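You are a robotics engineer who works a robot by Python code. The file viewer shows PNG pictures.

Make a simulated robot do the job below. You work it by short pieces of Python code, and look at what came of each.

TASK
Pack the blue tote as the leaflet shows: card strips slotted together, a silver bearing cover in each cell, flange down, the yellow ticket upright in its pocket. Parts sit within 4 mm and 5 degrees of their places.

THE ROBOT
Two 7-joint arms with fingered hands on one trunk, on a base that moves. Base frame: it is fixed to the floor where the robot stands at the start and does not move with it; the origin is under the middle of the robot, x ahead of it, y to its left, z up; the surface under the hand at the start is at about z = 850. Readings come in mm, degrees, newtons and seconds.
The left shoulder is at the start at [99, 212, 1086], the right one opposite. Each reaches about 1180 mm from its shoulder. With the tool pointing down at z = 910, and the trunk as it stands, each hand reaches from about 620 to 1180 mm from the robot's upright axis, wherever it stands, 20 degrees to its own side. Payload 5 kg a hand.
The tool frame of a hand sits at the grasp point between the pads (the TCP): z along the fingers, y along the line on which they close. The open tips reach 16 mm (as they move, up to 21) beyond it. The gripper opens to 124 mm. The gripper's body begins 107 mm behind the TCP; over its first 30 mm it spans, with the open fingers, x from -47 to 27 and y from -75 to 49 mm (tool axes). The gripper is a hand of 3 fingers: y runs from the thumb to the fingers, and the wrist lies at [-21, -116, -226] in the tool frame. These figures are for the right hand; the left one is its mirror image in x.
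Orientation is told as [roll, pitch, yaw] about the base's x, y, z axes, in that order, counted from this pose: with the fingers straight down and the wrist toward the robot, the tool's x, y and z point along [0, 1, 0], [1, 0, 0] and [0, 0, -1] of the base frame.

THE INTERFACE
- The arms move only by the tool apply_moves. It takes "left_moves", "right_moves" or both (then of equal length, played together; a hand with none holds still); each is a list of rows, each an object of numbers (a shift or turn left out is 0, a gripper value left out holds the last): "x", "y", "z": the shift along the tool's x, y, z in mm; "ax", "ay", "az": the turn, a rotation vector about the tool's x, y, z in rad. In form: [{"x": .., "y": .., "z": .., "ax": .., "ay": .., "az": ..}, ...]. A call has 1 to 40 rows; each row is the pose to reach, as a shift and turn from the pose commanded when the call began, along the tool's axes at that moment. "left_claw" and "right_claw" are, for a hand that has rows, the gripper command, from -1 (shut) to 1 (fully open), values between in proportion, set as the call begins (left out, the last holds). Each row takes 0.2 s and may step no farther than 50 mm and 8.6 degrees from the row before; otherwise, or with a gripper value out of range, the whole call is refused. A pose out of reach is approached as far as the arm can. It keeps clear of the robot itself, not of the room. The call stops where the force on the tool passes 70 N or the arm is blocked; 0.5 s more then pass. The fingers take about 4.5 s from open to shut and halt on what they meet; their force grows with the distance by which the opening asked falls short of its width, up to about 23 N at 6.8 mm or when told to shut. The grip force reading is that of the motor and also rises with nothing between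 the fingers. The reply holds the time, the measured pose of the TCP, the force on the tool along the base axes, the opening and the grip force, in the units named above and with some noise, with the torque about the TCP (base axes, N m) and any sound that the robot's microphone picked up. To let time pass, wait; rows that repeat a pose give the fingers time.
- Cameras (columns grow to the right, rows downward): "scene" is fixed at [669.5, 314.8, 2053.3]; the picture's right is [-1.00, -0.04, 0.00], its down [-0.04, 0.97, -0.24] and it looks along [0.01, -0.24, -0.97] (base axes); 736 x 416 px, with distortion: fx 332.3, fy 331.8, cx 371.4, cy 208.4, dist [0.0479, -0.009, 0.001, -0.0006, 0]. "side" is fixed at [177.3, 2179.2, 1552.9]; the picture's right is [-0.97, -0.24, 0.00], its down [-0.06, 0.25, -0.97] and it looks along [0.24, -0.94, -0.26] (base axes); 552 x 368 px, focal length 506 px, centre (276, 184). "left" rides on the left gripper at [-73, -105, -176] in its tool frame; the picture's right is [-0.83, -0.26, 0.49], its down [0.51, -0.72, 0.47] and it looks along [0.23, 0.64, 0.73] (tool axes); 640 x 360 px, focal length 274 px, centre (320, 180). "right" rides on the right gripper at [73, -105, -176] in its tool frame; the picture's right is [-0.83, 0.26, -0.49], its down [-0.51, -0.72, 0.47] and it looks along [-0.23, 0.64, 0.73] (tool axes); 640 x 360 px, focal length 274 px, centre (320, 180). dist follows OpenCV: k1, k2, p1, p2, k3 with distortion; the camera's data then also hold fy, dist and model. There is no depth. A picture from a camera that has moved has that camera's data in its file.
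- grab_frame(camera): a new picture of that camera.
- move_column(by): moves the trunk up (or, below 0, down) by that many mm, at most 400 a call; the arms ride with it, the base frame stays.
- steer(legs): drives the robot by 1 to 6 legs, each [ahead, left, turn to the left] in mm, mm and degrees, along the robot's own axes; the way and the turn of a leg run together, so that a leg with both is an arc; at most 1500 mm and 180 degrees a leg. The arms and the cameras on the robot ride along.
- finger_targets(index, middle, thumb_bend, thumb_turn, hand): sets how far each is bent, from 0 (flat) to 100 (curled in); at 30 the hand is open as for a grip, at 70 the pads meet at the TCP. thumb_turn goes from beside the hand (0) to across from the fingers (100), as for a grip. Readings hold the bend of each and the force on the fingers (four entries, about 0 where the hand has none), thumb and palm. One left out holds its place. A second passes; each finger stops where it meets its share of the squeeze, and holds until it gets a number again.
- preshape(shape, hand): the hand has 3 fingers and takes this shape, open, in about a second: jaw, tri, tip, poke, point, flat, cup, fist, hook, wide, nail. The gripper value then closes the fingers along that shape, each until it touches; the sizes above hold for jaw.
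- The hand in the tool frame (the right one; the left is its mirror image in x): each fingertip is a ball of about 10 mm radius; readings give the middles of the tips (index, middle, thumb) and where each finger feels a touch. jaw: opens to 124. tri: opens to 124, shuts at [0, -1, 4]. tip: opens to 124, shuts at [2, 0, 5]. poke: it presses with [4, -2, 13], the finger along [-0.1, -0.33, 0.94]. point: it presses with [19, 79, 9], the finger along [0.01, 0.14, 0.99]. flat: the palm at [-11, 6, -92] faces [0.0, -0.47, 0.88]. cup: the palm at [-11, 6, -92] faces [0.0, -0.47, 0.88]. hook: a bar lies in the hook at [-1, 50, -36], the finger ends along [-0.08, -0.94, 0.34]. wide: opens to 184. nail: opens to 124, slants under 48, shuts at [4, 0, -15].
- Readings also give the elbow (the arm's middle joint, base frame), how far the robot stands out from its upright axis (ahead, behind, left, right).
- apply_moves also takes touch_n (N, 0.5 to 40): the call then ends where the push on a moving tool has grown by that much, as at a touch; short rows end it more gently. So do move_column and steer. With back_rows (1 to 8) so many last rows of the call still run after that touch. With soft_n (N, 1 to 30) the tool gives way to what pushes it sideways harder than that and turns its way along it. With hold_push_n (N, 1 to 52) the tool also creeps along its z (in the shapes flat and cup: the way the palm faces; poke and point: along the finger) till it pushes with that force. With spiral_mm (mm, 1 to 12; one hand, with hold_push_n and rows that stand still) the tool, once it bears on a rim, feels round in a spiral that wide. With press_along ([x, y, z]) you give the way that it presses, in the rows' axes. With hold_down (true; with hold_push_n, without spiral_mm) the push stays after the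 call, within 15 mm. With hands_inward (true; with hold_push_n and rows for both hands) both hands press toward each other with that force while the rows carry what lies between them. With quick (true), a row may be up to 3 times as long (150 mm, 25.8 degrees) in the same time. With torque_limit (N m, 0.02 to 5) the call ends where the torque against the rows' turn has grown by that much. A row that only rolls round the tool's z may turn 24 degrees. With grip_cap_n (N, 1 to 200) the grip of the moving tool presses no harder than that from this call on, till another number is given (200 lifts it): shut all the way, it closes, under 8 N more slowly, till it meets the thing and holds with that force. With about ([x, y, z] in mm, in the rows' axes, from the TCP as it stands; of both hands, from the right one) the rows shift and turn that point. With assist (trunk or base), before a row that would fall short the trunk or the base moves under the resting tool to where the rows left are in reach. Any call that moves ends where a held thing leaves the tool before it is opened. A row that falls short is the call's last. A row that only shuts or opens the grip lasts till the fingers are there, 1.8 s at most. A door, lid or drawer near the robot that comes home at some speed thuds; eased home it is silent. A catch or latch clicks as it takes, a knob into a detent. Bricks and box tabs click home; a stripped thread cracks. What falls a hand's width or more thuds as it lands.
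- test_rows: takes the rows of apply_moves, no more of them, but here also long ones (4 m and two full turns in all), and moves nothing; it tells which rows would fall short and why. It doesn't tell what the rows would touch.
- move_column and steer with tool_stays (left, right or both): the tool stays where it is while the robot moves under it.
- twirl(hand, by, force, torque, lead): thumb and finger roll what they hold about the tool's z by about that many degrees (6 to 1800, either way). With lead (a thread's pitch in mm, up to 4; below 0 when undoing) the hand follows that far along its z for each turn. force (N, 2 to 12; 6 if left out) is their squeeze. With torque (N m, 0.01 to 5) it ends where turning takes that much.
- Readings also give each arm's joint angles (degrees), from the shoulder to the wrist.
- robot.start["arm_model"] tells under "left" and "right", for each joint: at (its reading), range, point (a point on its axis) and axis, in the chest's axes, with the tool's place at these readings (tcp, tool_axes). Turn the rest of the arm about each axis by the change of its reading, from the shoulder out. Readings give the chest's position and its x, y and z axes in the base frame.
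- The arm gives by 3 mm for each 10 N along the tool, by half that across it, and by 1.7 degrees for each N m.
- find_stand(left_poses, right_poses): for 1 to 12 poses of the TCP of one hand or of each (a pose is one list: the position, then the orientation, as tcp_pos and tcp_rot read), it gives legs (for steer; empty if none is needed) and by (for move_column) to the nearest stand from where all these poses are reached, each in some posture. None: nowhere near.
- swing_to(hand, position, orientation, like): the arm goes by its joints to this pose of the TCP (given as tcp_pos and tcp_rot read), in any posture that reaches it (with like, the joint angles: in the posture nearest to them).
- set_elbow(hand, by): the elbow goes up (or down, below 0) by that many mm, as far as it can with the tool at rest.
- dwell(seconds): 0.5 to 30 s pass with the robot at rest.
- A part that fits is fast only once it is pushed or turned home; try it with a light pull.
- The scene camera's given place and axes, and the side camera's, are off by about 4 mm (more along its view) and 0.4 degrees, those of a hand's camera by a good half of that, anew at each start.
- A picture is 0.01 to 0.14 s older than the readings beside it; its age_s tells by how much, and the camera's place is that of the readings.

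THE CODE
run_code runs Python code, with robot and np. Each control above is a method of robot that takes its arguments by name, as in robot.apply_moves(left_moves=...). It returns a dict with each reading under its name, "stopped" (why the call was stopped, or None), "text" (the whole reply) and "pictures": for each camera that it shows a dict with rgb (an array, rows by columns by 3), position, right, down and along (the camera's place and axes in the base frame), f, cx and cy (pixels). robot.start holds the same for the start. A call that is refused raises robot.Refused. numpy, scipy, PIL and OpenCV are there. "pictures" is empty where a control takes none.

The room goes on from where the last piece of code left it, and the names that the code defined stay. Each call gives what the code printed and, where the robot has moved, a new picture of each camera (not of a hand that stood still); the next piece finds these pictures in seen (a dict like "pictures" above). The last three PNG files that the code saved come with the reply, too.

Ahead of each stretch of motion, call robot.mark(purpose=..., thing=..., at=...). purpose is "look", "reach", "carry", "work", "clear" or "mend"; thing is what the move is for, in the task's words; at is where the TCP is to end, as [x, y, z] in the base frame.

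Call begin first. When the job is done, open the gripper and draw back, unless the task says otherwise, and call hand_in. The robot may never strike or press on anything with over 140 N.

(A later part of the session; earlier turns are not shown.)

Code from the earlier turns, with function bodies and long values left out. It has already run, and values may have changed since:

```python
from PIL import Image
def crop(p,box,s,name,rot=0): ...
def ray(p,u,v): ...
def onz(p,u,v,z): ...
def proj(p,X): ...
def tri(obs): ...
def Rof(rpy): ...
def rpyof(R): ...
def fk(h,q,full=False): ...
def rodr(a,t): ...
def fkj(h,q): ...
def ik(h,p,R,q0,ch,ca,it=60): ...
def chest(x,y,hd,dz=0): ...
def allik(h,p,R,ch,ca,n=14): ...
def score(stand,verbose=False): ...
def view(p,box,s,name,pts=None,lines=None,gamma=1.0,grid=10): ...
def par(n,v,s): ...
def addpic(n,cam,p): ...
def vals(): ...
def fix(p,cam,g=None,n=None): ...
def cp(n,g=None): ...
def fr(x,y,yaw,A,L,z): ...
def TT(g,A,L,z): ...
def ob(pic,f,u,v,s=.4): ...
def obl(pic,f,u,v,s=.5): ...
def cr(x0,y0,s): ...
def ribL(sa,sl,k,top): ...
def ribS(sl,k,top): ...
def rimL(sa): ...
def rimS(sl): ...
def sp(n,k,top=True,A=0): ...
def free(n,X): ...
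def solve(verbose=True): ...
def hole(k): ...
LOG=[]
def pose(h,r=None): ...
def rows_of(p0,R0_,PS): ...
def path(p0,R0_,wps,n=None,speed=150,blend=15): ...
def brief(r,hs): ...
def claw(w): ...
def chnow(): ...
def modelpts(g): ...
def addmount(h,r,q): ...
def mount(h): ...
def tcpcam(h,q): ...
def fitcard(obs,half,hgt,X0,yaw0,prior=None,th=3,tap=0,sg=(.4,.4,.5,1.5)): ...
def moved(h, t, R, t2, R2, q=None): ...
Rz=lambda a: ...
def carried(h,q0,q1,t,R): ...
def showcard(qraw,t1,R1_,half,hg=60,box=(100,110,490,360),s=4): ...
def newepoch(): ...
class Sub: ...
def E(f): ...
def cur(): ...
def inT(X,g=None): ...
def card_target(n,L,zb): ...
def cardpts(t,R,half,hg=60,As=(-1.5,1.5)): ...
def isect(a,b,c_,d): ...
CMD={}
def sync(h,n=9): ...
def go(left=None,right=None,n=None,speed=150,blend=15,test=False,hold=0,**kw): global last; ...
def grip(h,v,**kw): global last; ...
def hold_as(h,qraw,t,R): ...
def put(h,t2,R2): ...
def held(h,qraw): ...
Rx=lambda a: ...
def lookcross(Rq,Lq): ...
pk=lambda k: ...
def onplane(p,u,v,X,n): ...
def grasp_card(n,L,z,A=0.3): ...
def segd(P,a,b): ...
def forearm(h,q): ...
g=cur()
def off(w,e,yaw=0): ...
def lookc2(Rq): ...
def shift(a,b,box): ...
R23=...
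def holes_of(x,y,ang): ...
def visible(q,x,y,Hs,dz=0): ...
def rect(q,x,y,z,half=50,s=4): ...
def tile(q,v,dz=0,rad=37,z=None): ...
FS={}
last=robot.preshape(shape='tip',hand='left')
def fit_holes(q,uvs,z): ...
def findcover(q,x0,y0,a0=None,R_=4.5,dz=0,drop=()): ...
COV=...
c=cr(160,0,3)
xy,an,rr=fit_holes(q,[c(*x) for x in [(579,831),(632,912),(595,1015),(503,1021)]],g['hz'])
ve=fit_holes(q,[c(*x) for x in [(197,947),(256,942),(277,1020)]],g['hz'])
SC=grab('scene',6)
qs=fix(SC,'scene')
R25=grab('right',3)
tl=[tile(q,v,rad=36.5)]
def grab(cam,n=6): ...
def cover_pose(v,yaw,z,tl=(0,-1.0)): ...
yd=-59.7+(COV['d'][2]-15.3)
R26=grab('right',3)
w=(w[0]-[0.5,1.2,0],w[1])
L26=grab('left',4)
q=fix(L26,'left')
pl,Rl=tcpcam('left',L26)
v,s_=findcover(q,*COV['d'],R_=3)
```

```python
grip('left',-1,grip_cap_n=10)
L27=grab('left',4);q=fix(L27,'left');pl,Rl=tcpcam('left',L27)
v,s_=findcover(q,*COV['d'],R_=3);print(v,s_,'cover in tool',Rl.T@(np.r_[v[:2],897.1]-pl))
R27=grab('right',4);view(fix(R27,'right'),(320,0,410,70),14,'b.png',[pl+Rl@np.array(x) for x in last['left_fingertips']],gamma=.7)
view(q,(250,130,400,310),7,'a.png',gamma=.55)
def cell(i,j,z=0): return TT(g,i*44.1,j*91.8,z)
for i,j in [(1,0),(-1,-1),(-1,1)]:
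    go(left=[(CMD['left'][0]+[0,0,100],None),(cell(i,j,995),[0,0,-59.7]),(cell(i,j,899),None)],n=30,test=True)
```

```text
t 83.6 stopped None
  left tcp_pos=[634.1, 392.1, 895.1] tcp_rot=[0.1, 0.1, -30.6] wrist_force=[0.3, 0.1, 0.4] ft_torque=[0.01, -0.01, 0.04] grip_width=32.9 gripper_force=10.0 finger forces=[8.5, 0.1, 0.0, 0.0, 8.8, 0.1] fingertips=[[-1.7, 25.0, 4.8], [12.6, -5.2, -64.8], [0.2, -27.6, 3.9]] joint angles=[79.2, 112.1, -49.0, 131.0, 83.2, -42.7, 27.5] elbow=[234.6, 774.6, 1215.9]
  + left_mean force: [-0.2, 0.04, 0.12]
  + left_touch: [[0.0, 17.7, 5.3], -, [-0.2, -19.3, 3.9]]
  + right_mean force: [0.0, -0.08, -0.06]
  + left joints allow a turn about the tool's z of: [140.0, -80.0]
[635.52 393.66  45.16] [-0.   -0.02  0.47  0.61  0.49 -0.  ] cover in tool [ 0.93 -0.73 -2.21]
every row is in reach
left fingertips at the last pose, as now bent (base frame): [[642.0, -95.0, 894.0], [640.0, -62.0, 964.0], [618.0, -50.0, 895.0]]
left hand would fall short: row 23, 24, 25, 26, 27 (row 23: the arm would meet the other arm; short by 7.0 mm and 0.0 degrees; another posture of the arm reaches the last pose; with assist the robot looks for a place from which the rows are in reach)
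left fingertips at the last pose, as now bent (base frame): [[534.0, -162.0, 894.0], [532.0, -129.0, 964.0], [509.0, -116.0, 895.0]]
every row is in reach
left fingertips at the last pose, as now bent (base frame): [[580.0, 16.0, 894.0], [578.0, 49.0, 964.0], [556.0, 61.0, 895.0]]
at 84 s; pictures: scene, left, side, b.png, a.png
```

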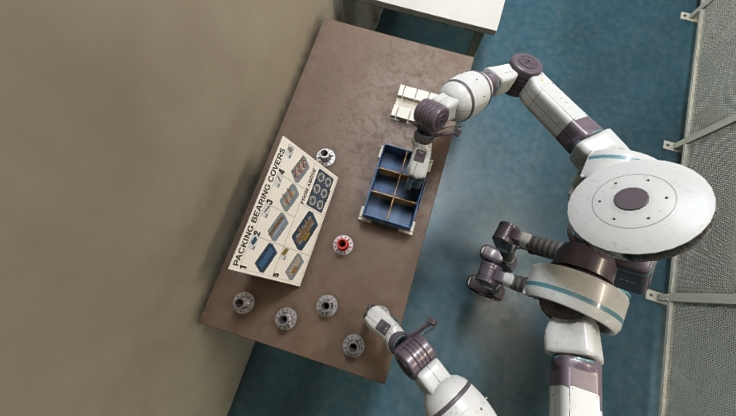

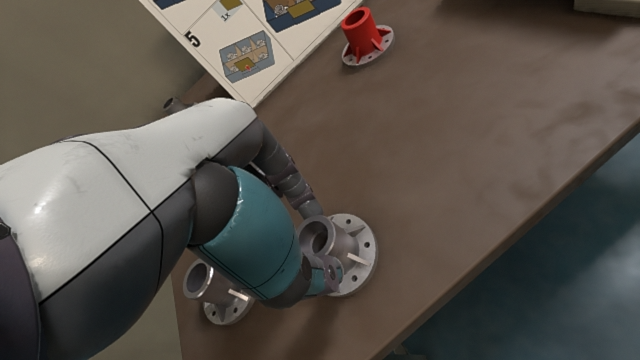

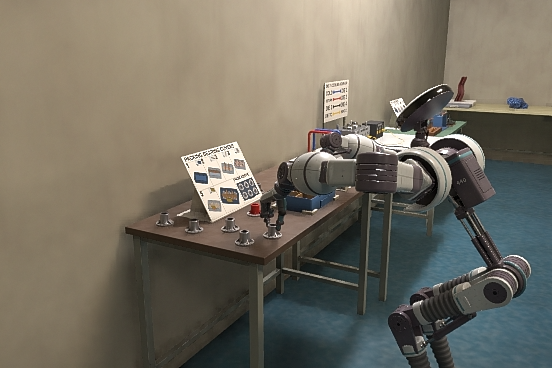

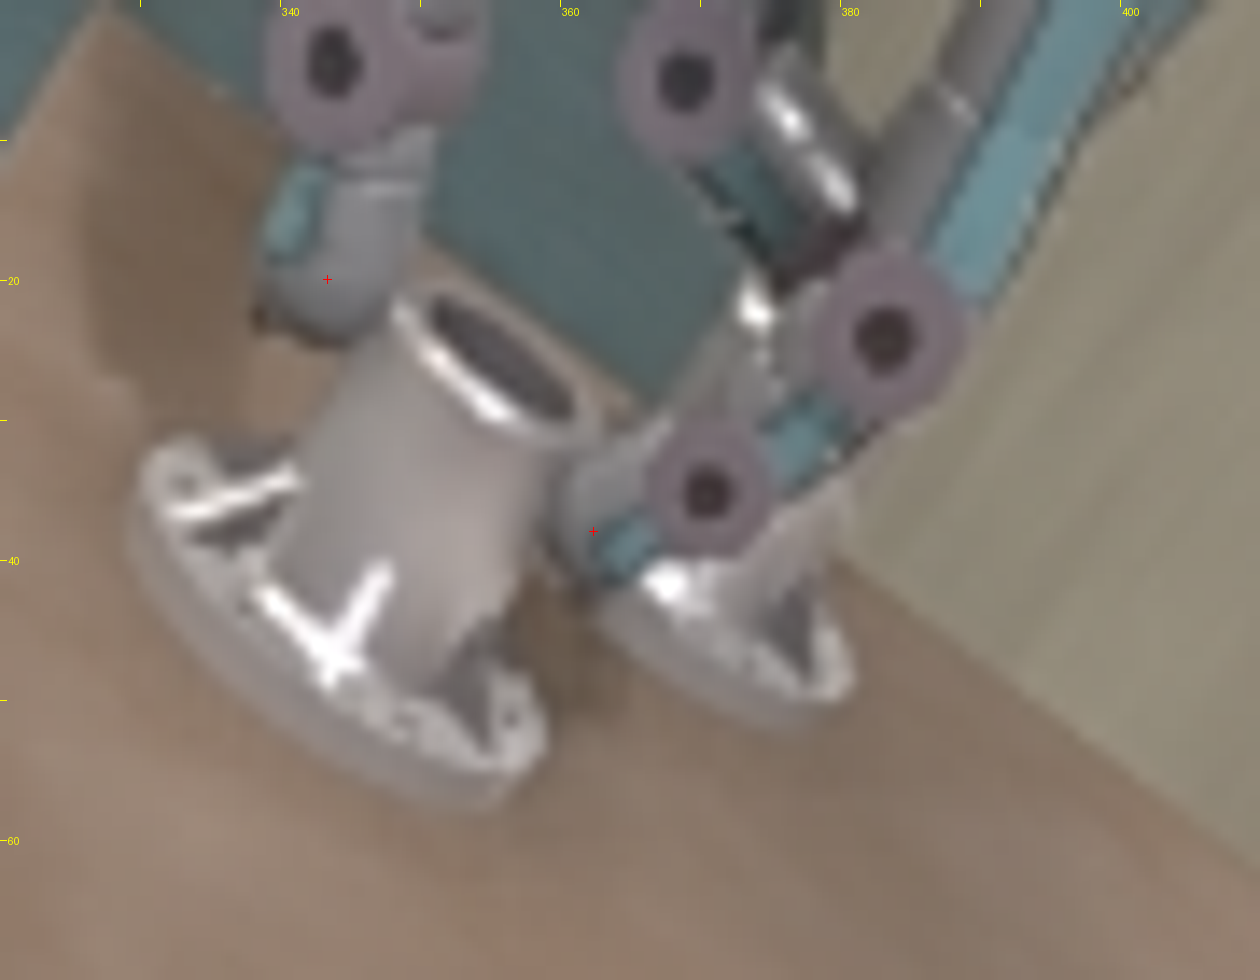

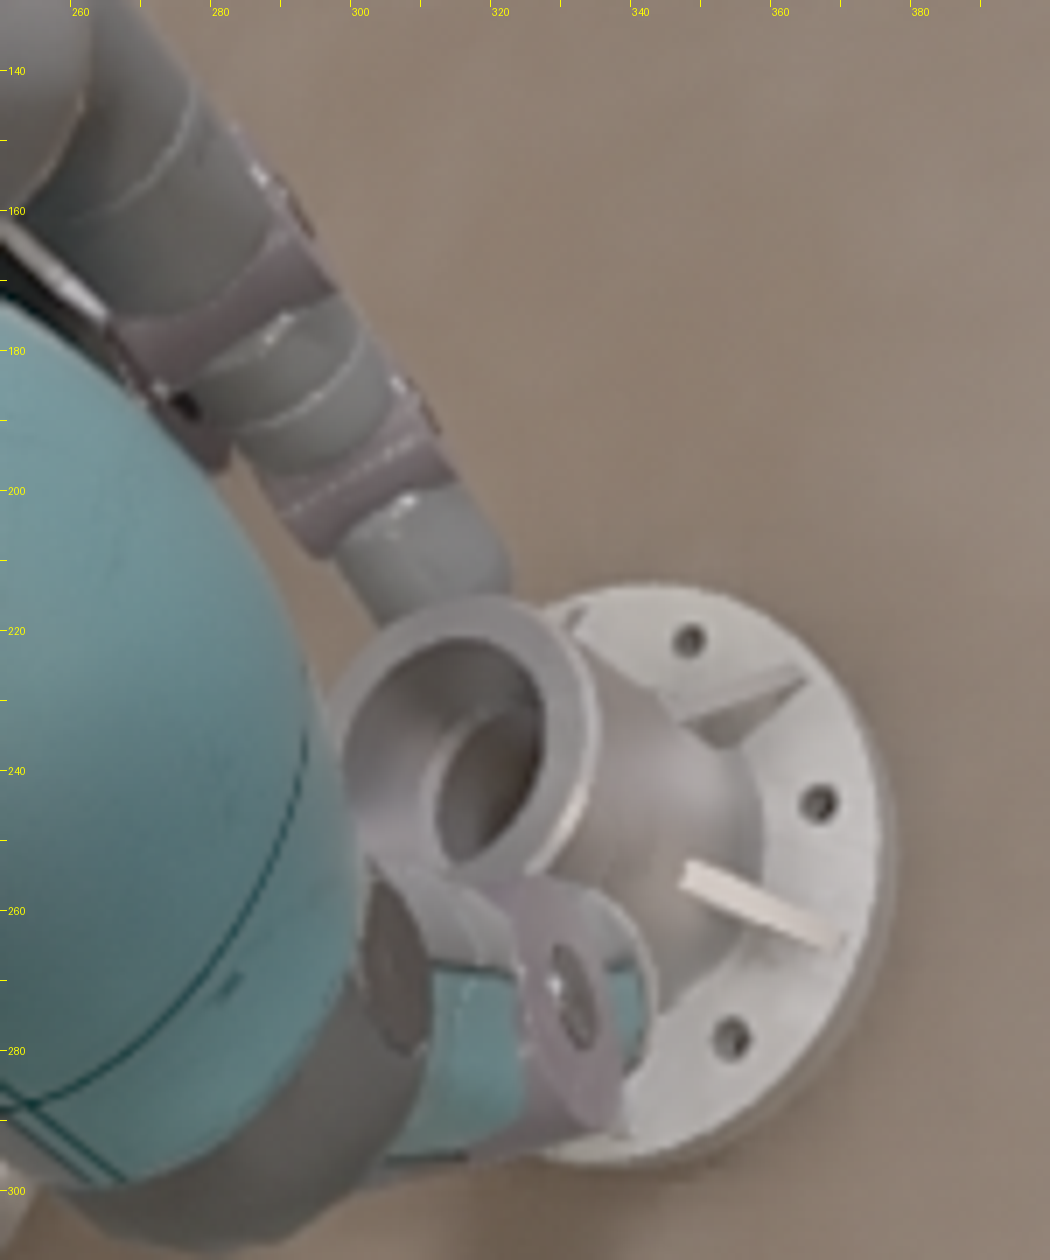

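```python
c1_=cr(320,0,14);c2_=cr(250,130,7);qR=fix(R27,'right');K={}
for n,a,b in [('DIP',(707,493),(427,410)),('PIP',(885,340),(296,210)),('IP',(332,62),(575,995))]:
    X,e_=tri([(qR,*c1_(*a)),(q,*c2_(*b))]);K[n]=Rl.T@(X-pl);print(n,K[n],np.round(e_,1),'mm/px',((X-qR['position'])@qR['along'])/273.6/14)
print('mid PIP',Rl.T@(onplane(qR,*c1_(830,250),pl+Rl@[5,0,0],Rl[:,0])-pl),'hubtop',Rl.T@(onplane(qR,*c1_(500,358),pl,Rl[:,0])-pl))
def cyl(cx,cy,cz,r,hw_): return np.array([[cx+s*hw_,cy+r*np.cos(a),cz+r*np.sin(a)] for s in(-1,0,1) for a in np.linspace(0,2*np.pi,36)])
def handcloud(op=0):
    return dict(DIP=cyl(K['DIP'][0]+10.5,K['DIP'][1]+op*.8,K['DIP'][2],9.5,10.5),PIP=cyl(K['PIP'][0]+11.5,K['PIP'][1]+op*.5,K['PIP'][2],11.2,11.5),IP=cyl(K['IP'][0]+12,K['IP'][1]-op*.9,K['IP'][2],12,12))
def clear(i,j,yaw,ztcp,ctr=(0.9,-0.8),op=0,sh=(0,0),mirror=False):
    R=Rof([0,0,yaw]);out={}
    for n,Pn in handcloud(op).items():
        Pn=Pn-[ctr[0],ctr[1],0]
        if mirror: Pn=Pn*[-1,1,1]
        X=Pn@R.T+[sh[0],sh[1],ztcp];d=[]
        for s in(1,-1):
            for ax,hw_,rim in((0,42.6,s==i),(1,44.3,s==j)):
                dz=X[:,2]-(919.2 if rim else 913.6);dx=hw_-s*X[:,ax]
                d.append(np.where(dz>0,np.hypot(np.maximum(dx,0),dz),dx).min())
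        out[n]=round(min(d),1)
    return out
for ij in[(1,0),(-1,1)]:
  for yaw in(-55,-50,-45,-40,-35): print(ij,yaw,clear(*ij,yaw,898.5),clear(*ij,yaw,898.5,op=3))
```

```text
DIP [-13.    35.92 -11.74] [0.8 0.8] mm/px 0.1409532322066088
PIP [-17.08  44.21 -41.79] [0.8 0.8] mm/px 0.13498058998753262
IP [-12.82 -39.97 -21.23] [0.3 0.3] mm/px 0.13797249284979018
mid PIP [  5.    28.93 -41.07] hubtop [-0.   -0.49 -3.77]
(1, 0) -55 {'DIP': np.float64(-1.5), 'PIP': np.float64(14.8), 'IP': np.float64(-1.6)} {'DIP': np.float64(-3.5), 'PIP': np.float64(14.2), 'IP': np.float64(-3.8)}
(1, 0) -50 {'DIP': np.float64(-0.0), 'PIP': np.float64(12.9), 'IP': np.float64(0.3)} {'DIP': np.float64(-1.9), 'PIP': np.float64(12.4), 'IP': np.float64(-1.8)}
(1, 0) -45 {'DIP': np.float64(1.8), 'PIP': np.float64(11.5), 'IP': np.float64(-1.7)} {'DIP': np.float64(0.1), 'PIP': np.float64(11.1), 'IP': np.float64(-3.6)}
(1, 0) -40 {'DIP': np.float64(2.6), 'PIP': np.float64(10.7), 'IP': np.float64(-3.7)} {'DIP': np.float64(0.8), 'PIP': np.float64(10.3), 'IP': np.float64(-5.7)}
(1, 0) -35 {'DIP': np.float64(0.7), 'PIP': np.float64(10.1), 'IP': np.float64(-5.3)} {'DIP': np.float64(-1.3), 'PIP': np.float64(10.0), 'IP': np.float64(-7.5)}
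(-1, 1) -55 {'DIP': np.float64(-1.5), 'PIP': np.float64(15.5), 'IP': np.float64(-3.5)} {'DIP': np.float64(-3.5), 'PIP': np.float64(15.5), 'IP': np.float64(-5.7)}
(-1, 1) -50 {'DIP': np.float64(-0.0), 'PIP': np.float64(15.5), 'IP': np.float64(-1.5)} {'DIP': np.float64(-1.9), 'PIP': np.float64(15.5), 'IP': np.float64(-3.5)}
(-1, 1) -45 {'DIP': np.float64(1.8), 'PIP': np.float64(15.5), 'IP': np.float64(-3.3)} {'DIP': np.float64(0.1), 'PIP': np.float64(15.5), 'IP': np.float64(-5.2)}
(-1, 1) -40 {'DIP': np.float64(2.6), 'PIP': np.float64(15.6), 'IP': np.float64(-5.4)} {'DIP': np.float64(0.8), 'PIP': np.float64(15.5), 'IP': np.float64(-7.5)}
(-1, 1) -35 {'DIP': np.float64(0.7), 'PIP': np.float64(15.7), 'IP': np.float64(-7.1)} {'DIP': np.float64(-1.3), 'PIP': np.float64(15.6), 'IP': np.float64(-9.4)}
at 84 s; pictures: none, as the robot has not moved
```

```python
YL=g['tyaw']-47
yf=g['tyaw']+47+(COV['f'][2]-15.3)-60;print(YL,yf)
WR=[(CMD['right'][0]+[0,0,75],None),([770,-200,985],[0,0,yf]),([848,-188,975],None)]
WL=[(CMD['left'][0]+[0,0,105],None),(cell(1,0,1003),[0,0,YL]),(cell(1,0,972),None)]
go(left=WL,right=WR,n=24,test=True)
```

```text
-61.658223228066305 -2.2582232280662993
every row is in reach
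left fingertips at the last pose, as now bent (base frame): [[642.0, -96.0, 967.0], [641.0, -62.0, 1037.0], [619.0, -49.0, 968.0]]
right fingertips at the last pose, as now bent (base frame): [[868.0, -179.0, 970.0], [866.0, -203.0, 970.0], [827.0, -187.0, 971.0]]
at 84 s; pictures: scene, side
```

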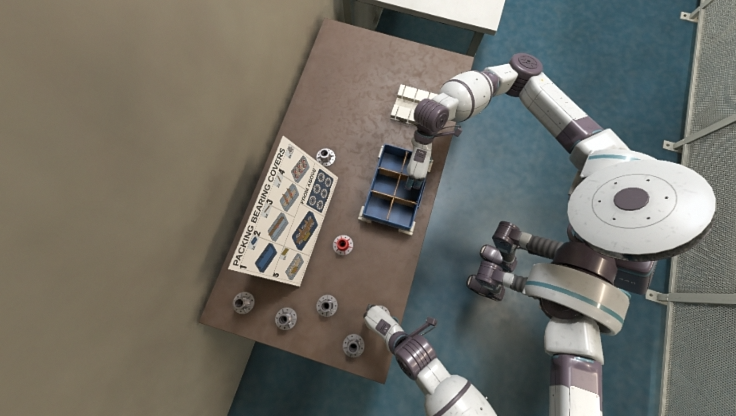

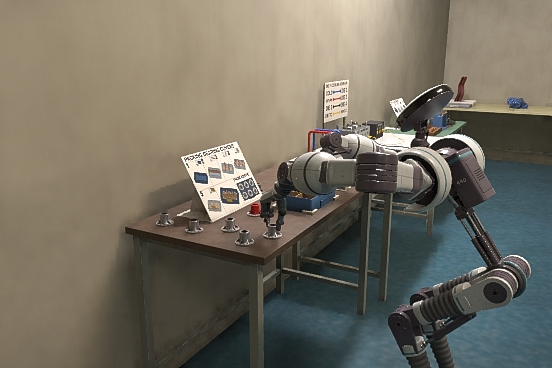

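```python
robot.mark(purpose='carry',thing='silver bearing cover',at=cell(1,0,899).tolist())
go(left=WL,right=WR,n=24,blend=15)
L28=grab('left',5);addmount('left',last,L28);q=fix(L28,'left');pl2,Rl2=tcpcam('left',L28)
hold_as('left',L27,np.r_[v[:2],850.],Rz(v[2]))
def covpts(t,R): return [t+R@[g['hr']*np.cos(np.radians(60*k)),g['hr']*np.sin(np.radians(60*k)),6.5] for k in range(6)]+[t+R@[0,0,47.1]]
def gridpts(): return [TT(g,0,j*g['cs'],913.6) for j in(1,-1)]
view(q,(200,110,520,360),5,'a.png',modelpts(g)[23:]+gridpts()+covpts(*held('left',L28)),gamma=.55)
```

```text
t 88.8 stopped None
  left tcp_pos=[631.4, -73.8, 971.7] tcp_rot=[0.1, 0.0, -61.4] wrist_force=[-0.3, -0.2, -1.7] ft_torque=[0.01, -0.01, 0.01] grip_width=32.8 gripper_force=10.6 finger forces=[8.6, 0.0, 0.0, 0.0, 8.8, 0.2] fingertips=[[-1.7, 25.0, 4.8], [13.0, -2.4, -70.2], [0.2, -27.6, 3.9]] joint angles=[102.5, 36.7, -44.9, 113.9, 64.7, -92.0, 25.3] elbow=[575.9, 403.9, 947.2]
  right tcp_pos=[848.2, -186.3, 976.3] tcp_rot=[-0.1, 0.2, -2.3] wrist_force=[0.3, -0.5, 0.0] ft_torque=[0.0, -0.03, -0.01] grip_width=18.5 gripper_force=0.0 finger forces=[0.1, 0.0, 0.0, 0.0, 0.1, 0.1] fingertips=[[9.6, 20.2, 5.1], [-14.8, 19.3, 4.7], [0.0, -20.8, 4.1]] joint angles=[126.3, 15.6, -74.3, 65.6, 67.1, -71.2, 26.9] elbow=[328.6, -346.4, 1095.5]
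  + left_touch: [[0.5, 18.0, 4.8], -, [-0.8, -19.0, 4.6]]
  + left joints allow a turn about the tool's z of: [90.0, -80.0]
  + right joints allow a turn about the tool's z of: [100.0, -60.0]
  err [ 0.14 -0.58 -0.3 ] [ 0.05 -0.09  0.26]
  err [0.2 1.7 1.3] [-0.09  0.2  -0.04]
at 89 s; pictures: scene, right, left, side, a.png
```

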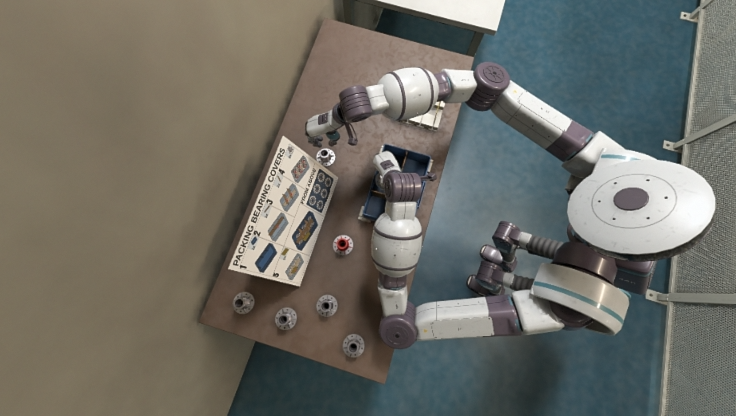

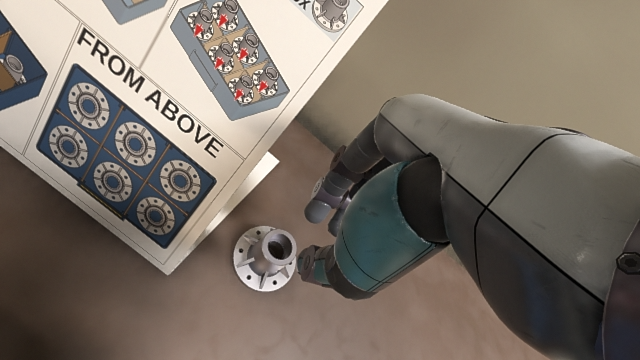

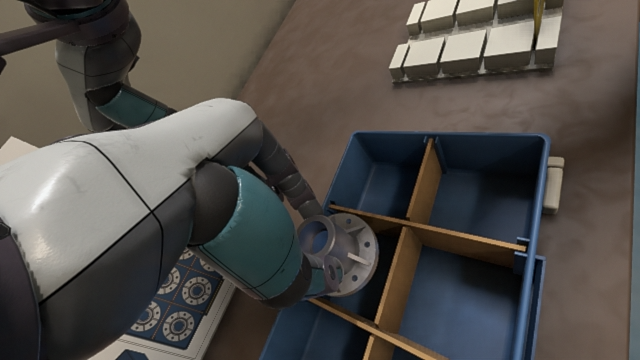

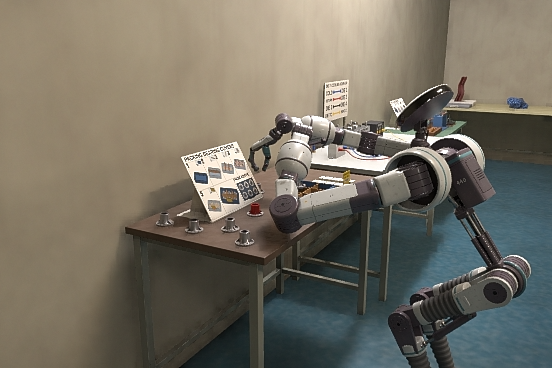

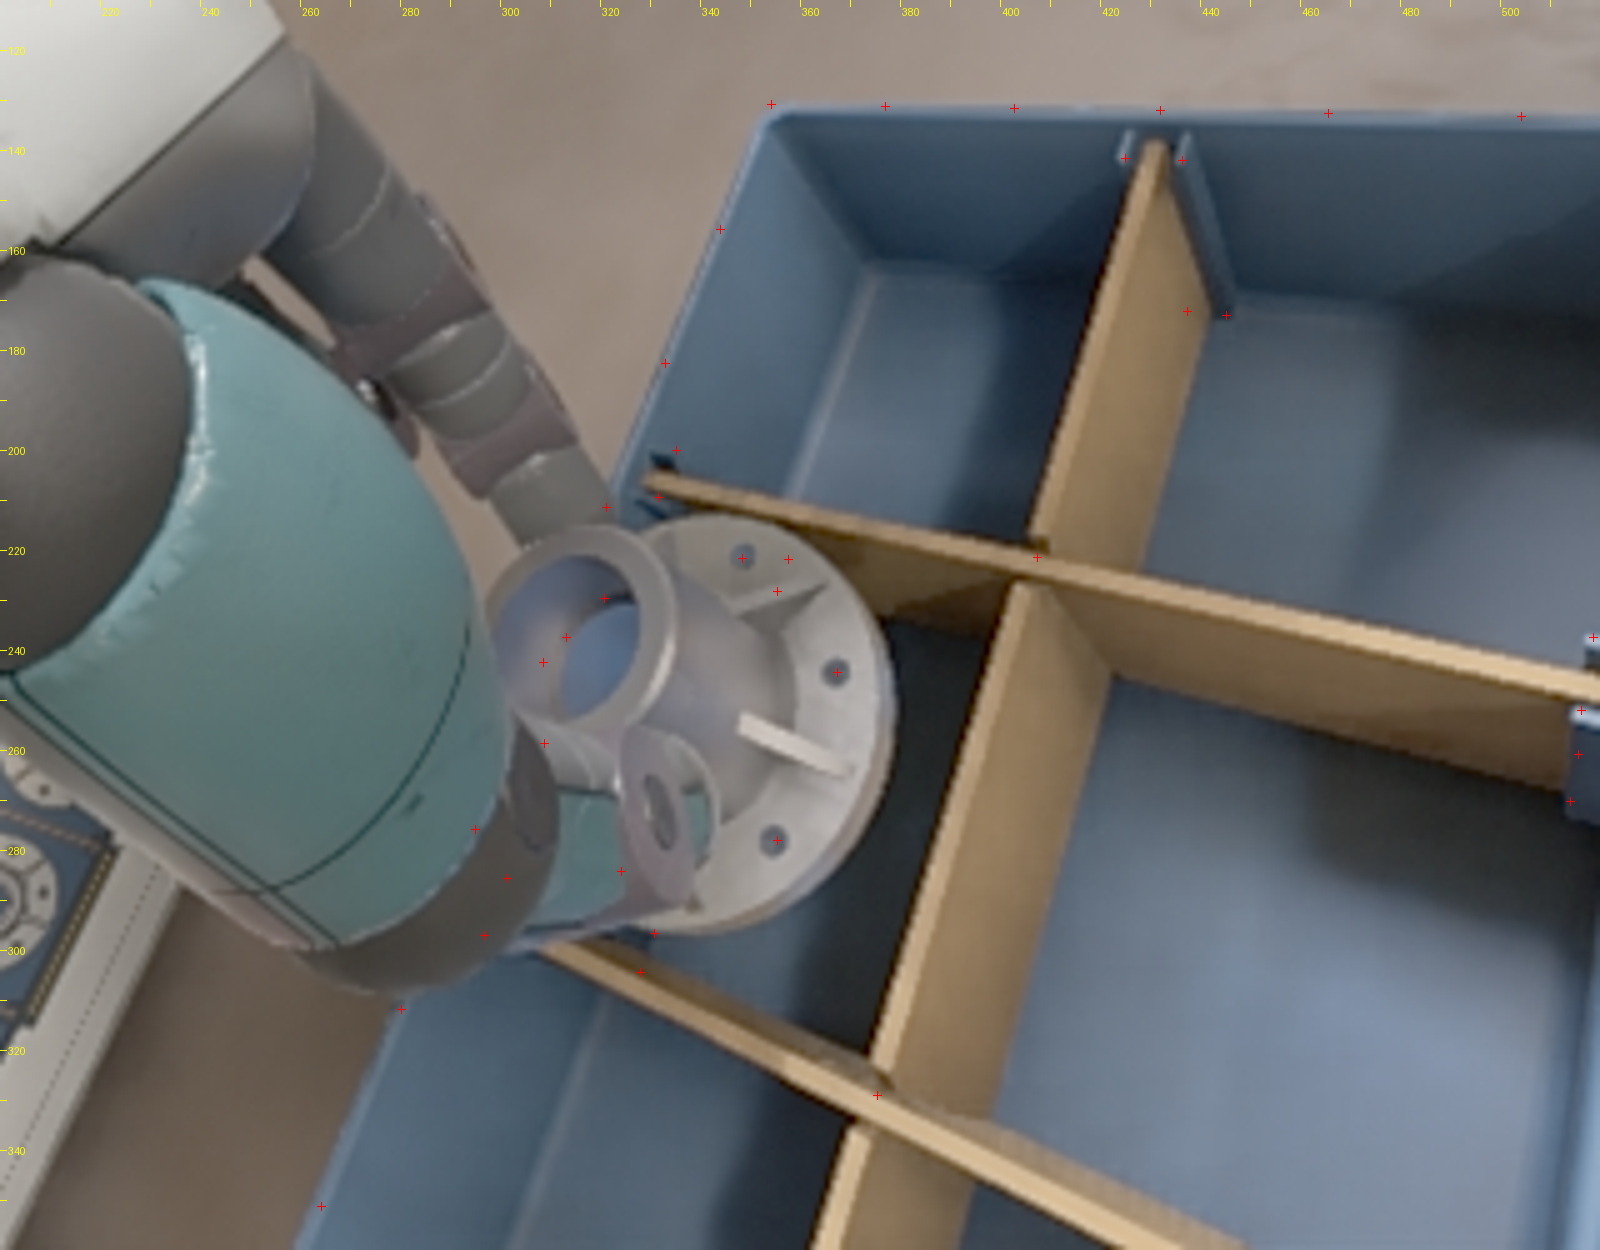

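```python
newepoch();addpic('L28','left',L28);addpic('R23','right',R23);c=cr(200,110,5)
for f,uv in [(ribS(-1,1,1),(1120,163)),(ribS(-1,-1,1),(1179,165)),(ribS(-1,-1,0),(1222,320)),(ribL(1,-1,-1,1),(676,457)),(ribL(-1,-1,1,1),(1571,711)),(ribL(-1,-1,-1,1),(1585,638))]: ob('L28',E(f),*c(*uv))
for f,uv in [(rimS(-1),(885,109)),(rimS(-1),(1160,114)),(rimS(-1),(1521,122)),(rimL(1),(718,229)),(rimL(1),(663,363)),(rimL(1),(394,1020)),(rimL(1),(318,1206))]: obl('L28',E(f),*c(*uv))
ca_=cr(220,190,10);cb_=cr(350,270,10)
for f,uv in [(ribL(-1,-1,1,1),ca_(842,225)),(ribL(-1,-1,-1,1),ca_(808,348)),(pk(-1),ca_(459,370)),(ribL(1,-1,1,1),cb_(1086,183)),(ribL(1,-1,-1,1),cb_(1109,312)),(ribL(1,-1,-1,0),cb_(589,440))]: ob('R23',E(f),*uv)
for f,uv in [(rimL(-1),ca_(776,80)),(rimL(-1),ca_(652,482)),(rimL(-1),ca_(495,1007)),(rimL(1),cb_(1175,141)),(rimL(1),cb_(1259,549))]: obl('R23',E(f),*uv)
solve();g=cur()
q=cp('L28');print('pic corr',q['position']-fix(L28,'left')['position'],'crossings',inT(onz(q,*c(1030,563),913.6)),inT(onz(q,*c(871,1102),913.6)))
last=robot.set_elbow(hand='left',by=150);LOG.append(last);brief(last,['left']);sync('left')
```

```text
left0 1.77±0.86; left1 -0.90±0.82; left2 -1.75±0.97; left3 0.03±0.07; left4 0.08±0.08; left5 0.12±0.08; right0 -0.03±0.72; right1 1.67±0.68; right2 2.02±0.85; right3 -0.01±0.07; right4 0.15±0.06; right5 0.03±0.06; scene0 0.32±4.42; scene1 -1.29±4.48; scene2 1.28±4.85; scene3 -0.04±0.20; scene4 -0.01±0.22; scene5 -0.03±0.33; side0 0.00±5.00; side1 0.00±5.00; side2 -0.00±5.00; side3 -0.00±0.40; side4 -0.00±0.40; side5 -0.00±0.40; tx 588.72±0.42; ty -63.37±0.41; tyaw -14.80±0.08; hw 88.18±0.14; hl 137.93±0.21; zr 919.07±1.14; zf 853.56±1.16; zt 915.23±1.14; rd 8.74±0.08; rt 5.45±0.05; rb 4.24±0.09; cs 45.70±0.10; pA 96.68±0.19; pL 48.43±0.18; pz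 888.87±1.17; lx 580.92±0.53; ly -423.50±0.55; lyaw -14.85±0.12; lh 135.35±0.30; sz 916.01±1.18; sb 856.07±1.23; 1x 532.67±0.49; 1y -410.46±0.51; 1yaw -14.85±0.12; 2x 484.12±0.47; 2y -397.58±0.49; 2yaw -14.95±0.15; ch 85.15±0.19; kx 439.81±0.50; ky -385.80±0.59; kyaw -14.83±0.24; kh 45.05±0.26; kz 935.56±1.35; ft#0 863.21±0.75; ft#1 -181.25±0.62; ft#2 897.07±1.24; fang 40.70±0.33; hr 28.95±0.13; hz 856.53±1.22; tx.1 590.67±0.52; ty.1 -62.24±0.57; tyaw.1 -14.84±0.10; tx.2 589.70±0.67; ty.2 -62.34±0.72; tyaw.2 -14.73±0.15; tx.3 588.58±0.49; ty.3 -62.22±0.44; tyaw.3 -14.65±0.11; tx.4 588.97±0.61; ty.4 -62.53±0.61; tyaw.4 -14.57±0.12
rms 0.6970251216876437 [(119, 'R6', array([-3.4, -0.7])), (152, 'R11', array([-2.3])), (182, 'R14', array([-2.1])), (183, 'R14', array([2.])), (196, 'R16', array([-2. , -0.4])), (214, 'R19', array([-2.7,  2.3])), (241, 'L21', array([2.2]))]
pic corr [-0.2  -0.16  0.36] crossings [  0.32 -44.97 913.6 ] [ -0.    46.59 913.6 ]
t 90.6 stopped None
  left tcp_pos=[631.8, -73.8, 971.9] tcp_rot=[0.1, 0.0, -61.4] wrist_force=[-0.1, 0.4, -1.3] ft_torque=[-0.01, 0.01, -0.01] grip_width=32.8 gripper_force=9.8 finger forces=[8.5, 0.0, 0.0, 0.0, 8.7, 0.0] fingertips=[[-1.7, 25.0, 4.8], [13.0, -2.4, -70.2], [0.2, -27.6, 3.9]] joint angles=[124.9, 46.7, -74.7, 113.9, 75.8, -72.0, 32.4] elbow=[581.7, 467.3, 1089.9]
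  + left_touch: [[0.1, 17.6, 4.7], -, [0.3, -19.1, 4.3]]
left cmd-meas [-0.34  0.81 -0.11] [-0.11  0.08 -0.2 ] rms 0.4429766462072386
at 91 s; pictures: scene, side
```

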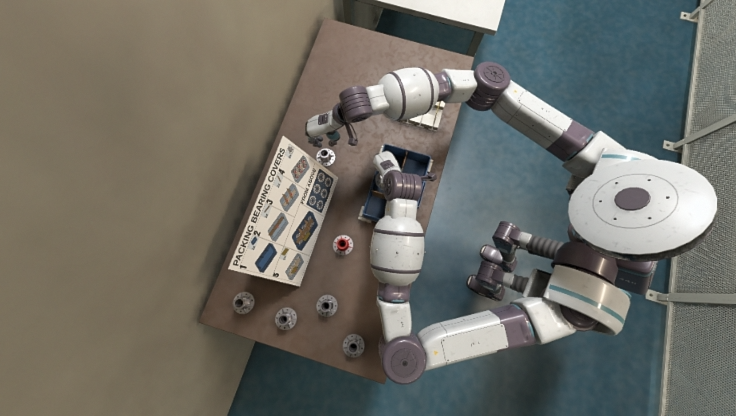

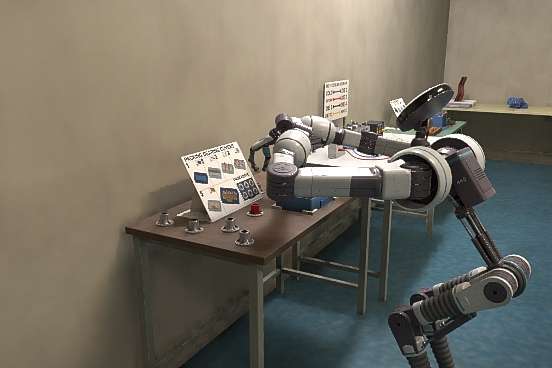

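```python
def cell(i,j,z=0): return TT(g,i*43.8,j*91.4,z)
w=lambda z:cover_pose(cell(1,0),YL-.2,z,tl=(0,-1.3))
go(left=[w(955),w(895)],n=16,blend=4,touch_n=2.0)
L29=grab('left',4);q=fix(L29,'left')
def incell(q,i,j,a0=15.3,R_=4):
    v,s_=findcover(q,*cell(i,j)[:2],a0,R_=R_,dz=3.5);print('cell',i,j,'offset',(inT(np.r_[v[:2],0])-inT(cell(i,j)))[:2],'ang',round(v[2]-g['tyaw']-30,1),s_);return v
v=incell(q,1,0)
view(q,(240,130,460,360),6,'a.png',modelpts(g)[23:]+gridpts()+list(holes_of(*v)+[0,0,3.5]),gamma=.5)
```

```text
t 94.8 stopped stopped in row 16 (left hand): the force on the tool changed by as much as was asked; the commanded pose now lies on the row's line, as far along as the tool got
  left tcp_pos=[632.7, -76.2, 900.1] tcp_rot=[0.1, 0.1, -61.9] wrist_force=[0.2, 0.4, -0.7] ft_torque=[0.03, 0.0, -0.03] grip_width=32.7 gripper_force=10.3 finger forces=[8.7, 0.0, 0.0, 0.1, 9.0, 0.1] fingertips=[[-1.7, 25.0, 4.8], [13.0, -2.4, -70.2], [0.2, -27.6, 3.9]] joint angles=[119.7, 47.6, -77.3, 115.1, 70.2, -67.4, 32.8] elbow=[576.8, 473.6, 1057.0]
  + left_touch: [[0.1, 18.6, 5.2], -, [-0.3, -19.8, 4.6]]
  + left joints allow a turn about the tool's z of: [100.0, -120.0]
  + stopped in row 16 (left hand): the force on the tool changed by as much as was asked; the commanded pose now lies on the row's line, as far along as the tool got
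left cmd-meas [-0.72  1.67 -0.83] [-0.07 -0.03  0.02] rms 0.45724684967035784
cell 1 0 offset [ 1.92 -0.43] ang -2.8 [-0.   -0.02  0.05  0.01  0.35  0.  ]
at 95 s; pictures: scene, left, side, a.png
```

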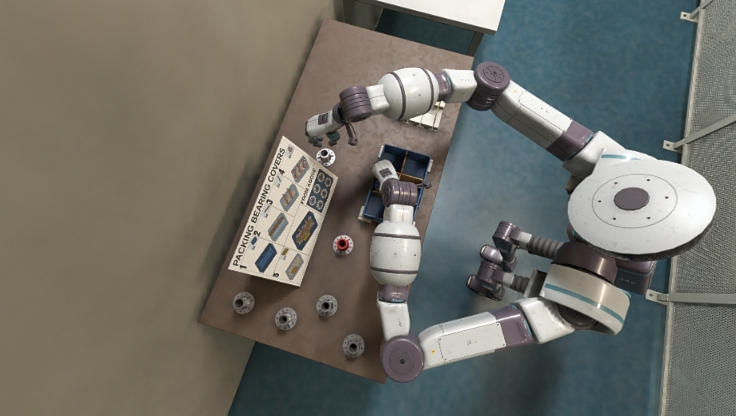

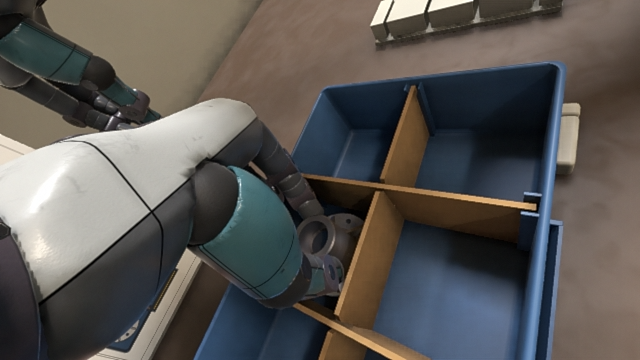

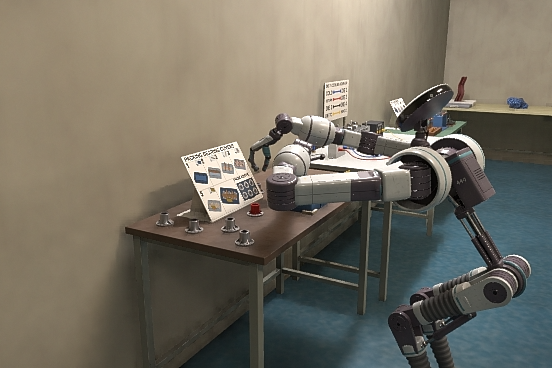

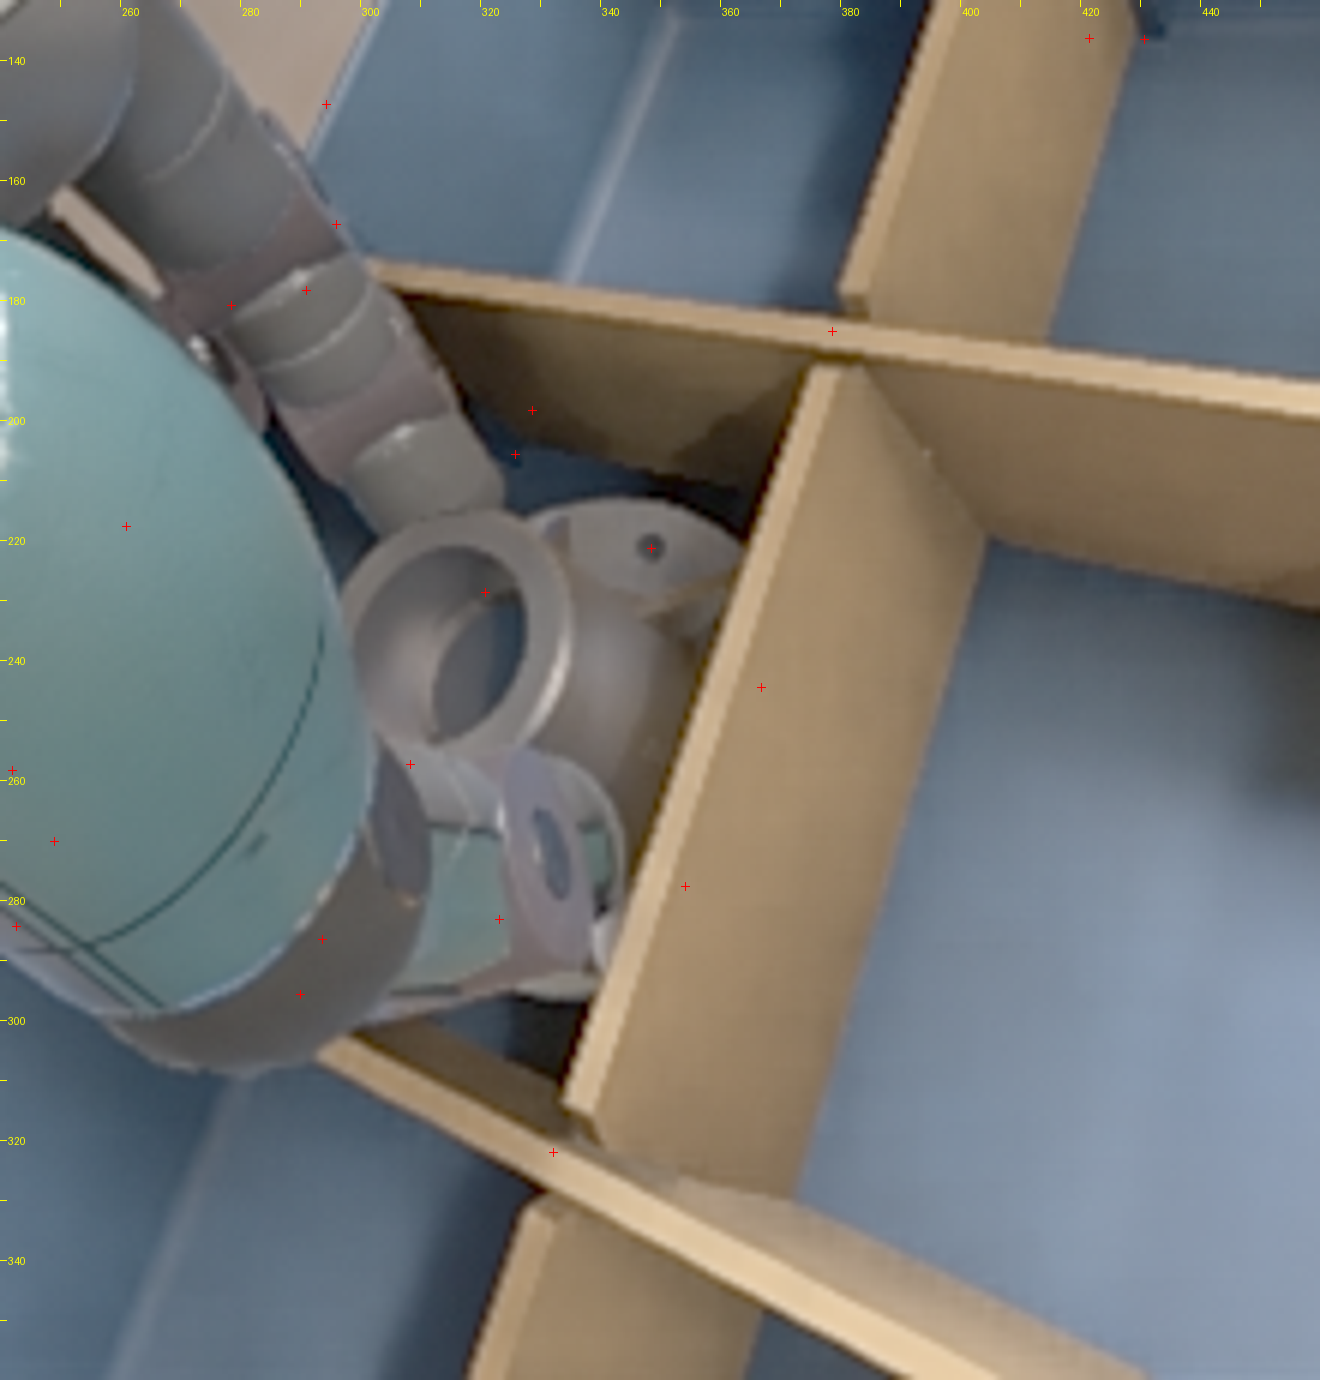

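```python
robot.mark(purpose='clear',thing='silver bearing cover',at=cell(1,0,965).tolist())
grip('left',claw(41.5))
L30=grab('left',4);q=fix(L30,'left');v=incell(q,1,0,a0=12.5,R_=3)
view(q,(240,130,460,360),6,'a.png',gridpts()+list(holes_of(*v)+[0,0,3.5])+[np.r_[v[:2],900.6]],gamma=.5)
```

```text
t 96.2 stopped None
  left tcp_pos=[632.5, -76.1, 900.2] tcp_rot=[0.1, 0.1, -61.9] wrist_force=[0.1, 0.4, 0.0] ft_torque=[0.01, 0.02, 0.03] grip_width=40.9 gripper_force=0.0 finger forces=[0.4, 0.0, 0.0, 0.0, 0.1, 0.0] fingertips=[[-0.3, 29.3, 5.5], [13.3, -3.9, -64.2], [-0.2, -32.4, 4.1]] joint angles=[119.7, 47.6, -77.3, 115.1, 70.1, -67.3, 32.8] elbow=[576.8, 473.6, 1057.0]
  + left_mean force: [-0.28, 0.01, -0.27]
  + left_touch: [[0.4, 47.9, -21.6], -, -]
  + right_mean force: [0.09, -0.02, 0.16]
  + left joints allow a turn about the tool's z of: [100.0, -120.0]
cell 1 0 offset [ 1.67 -0.38] ang -2.3 [-0.    0.01  0.03  0.01  0.34  0.  ]
at 96 s; pictures: scene, left, side, a.png
```

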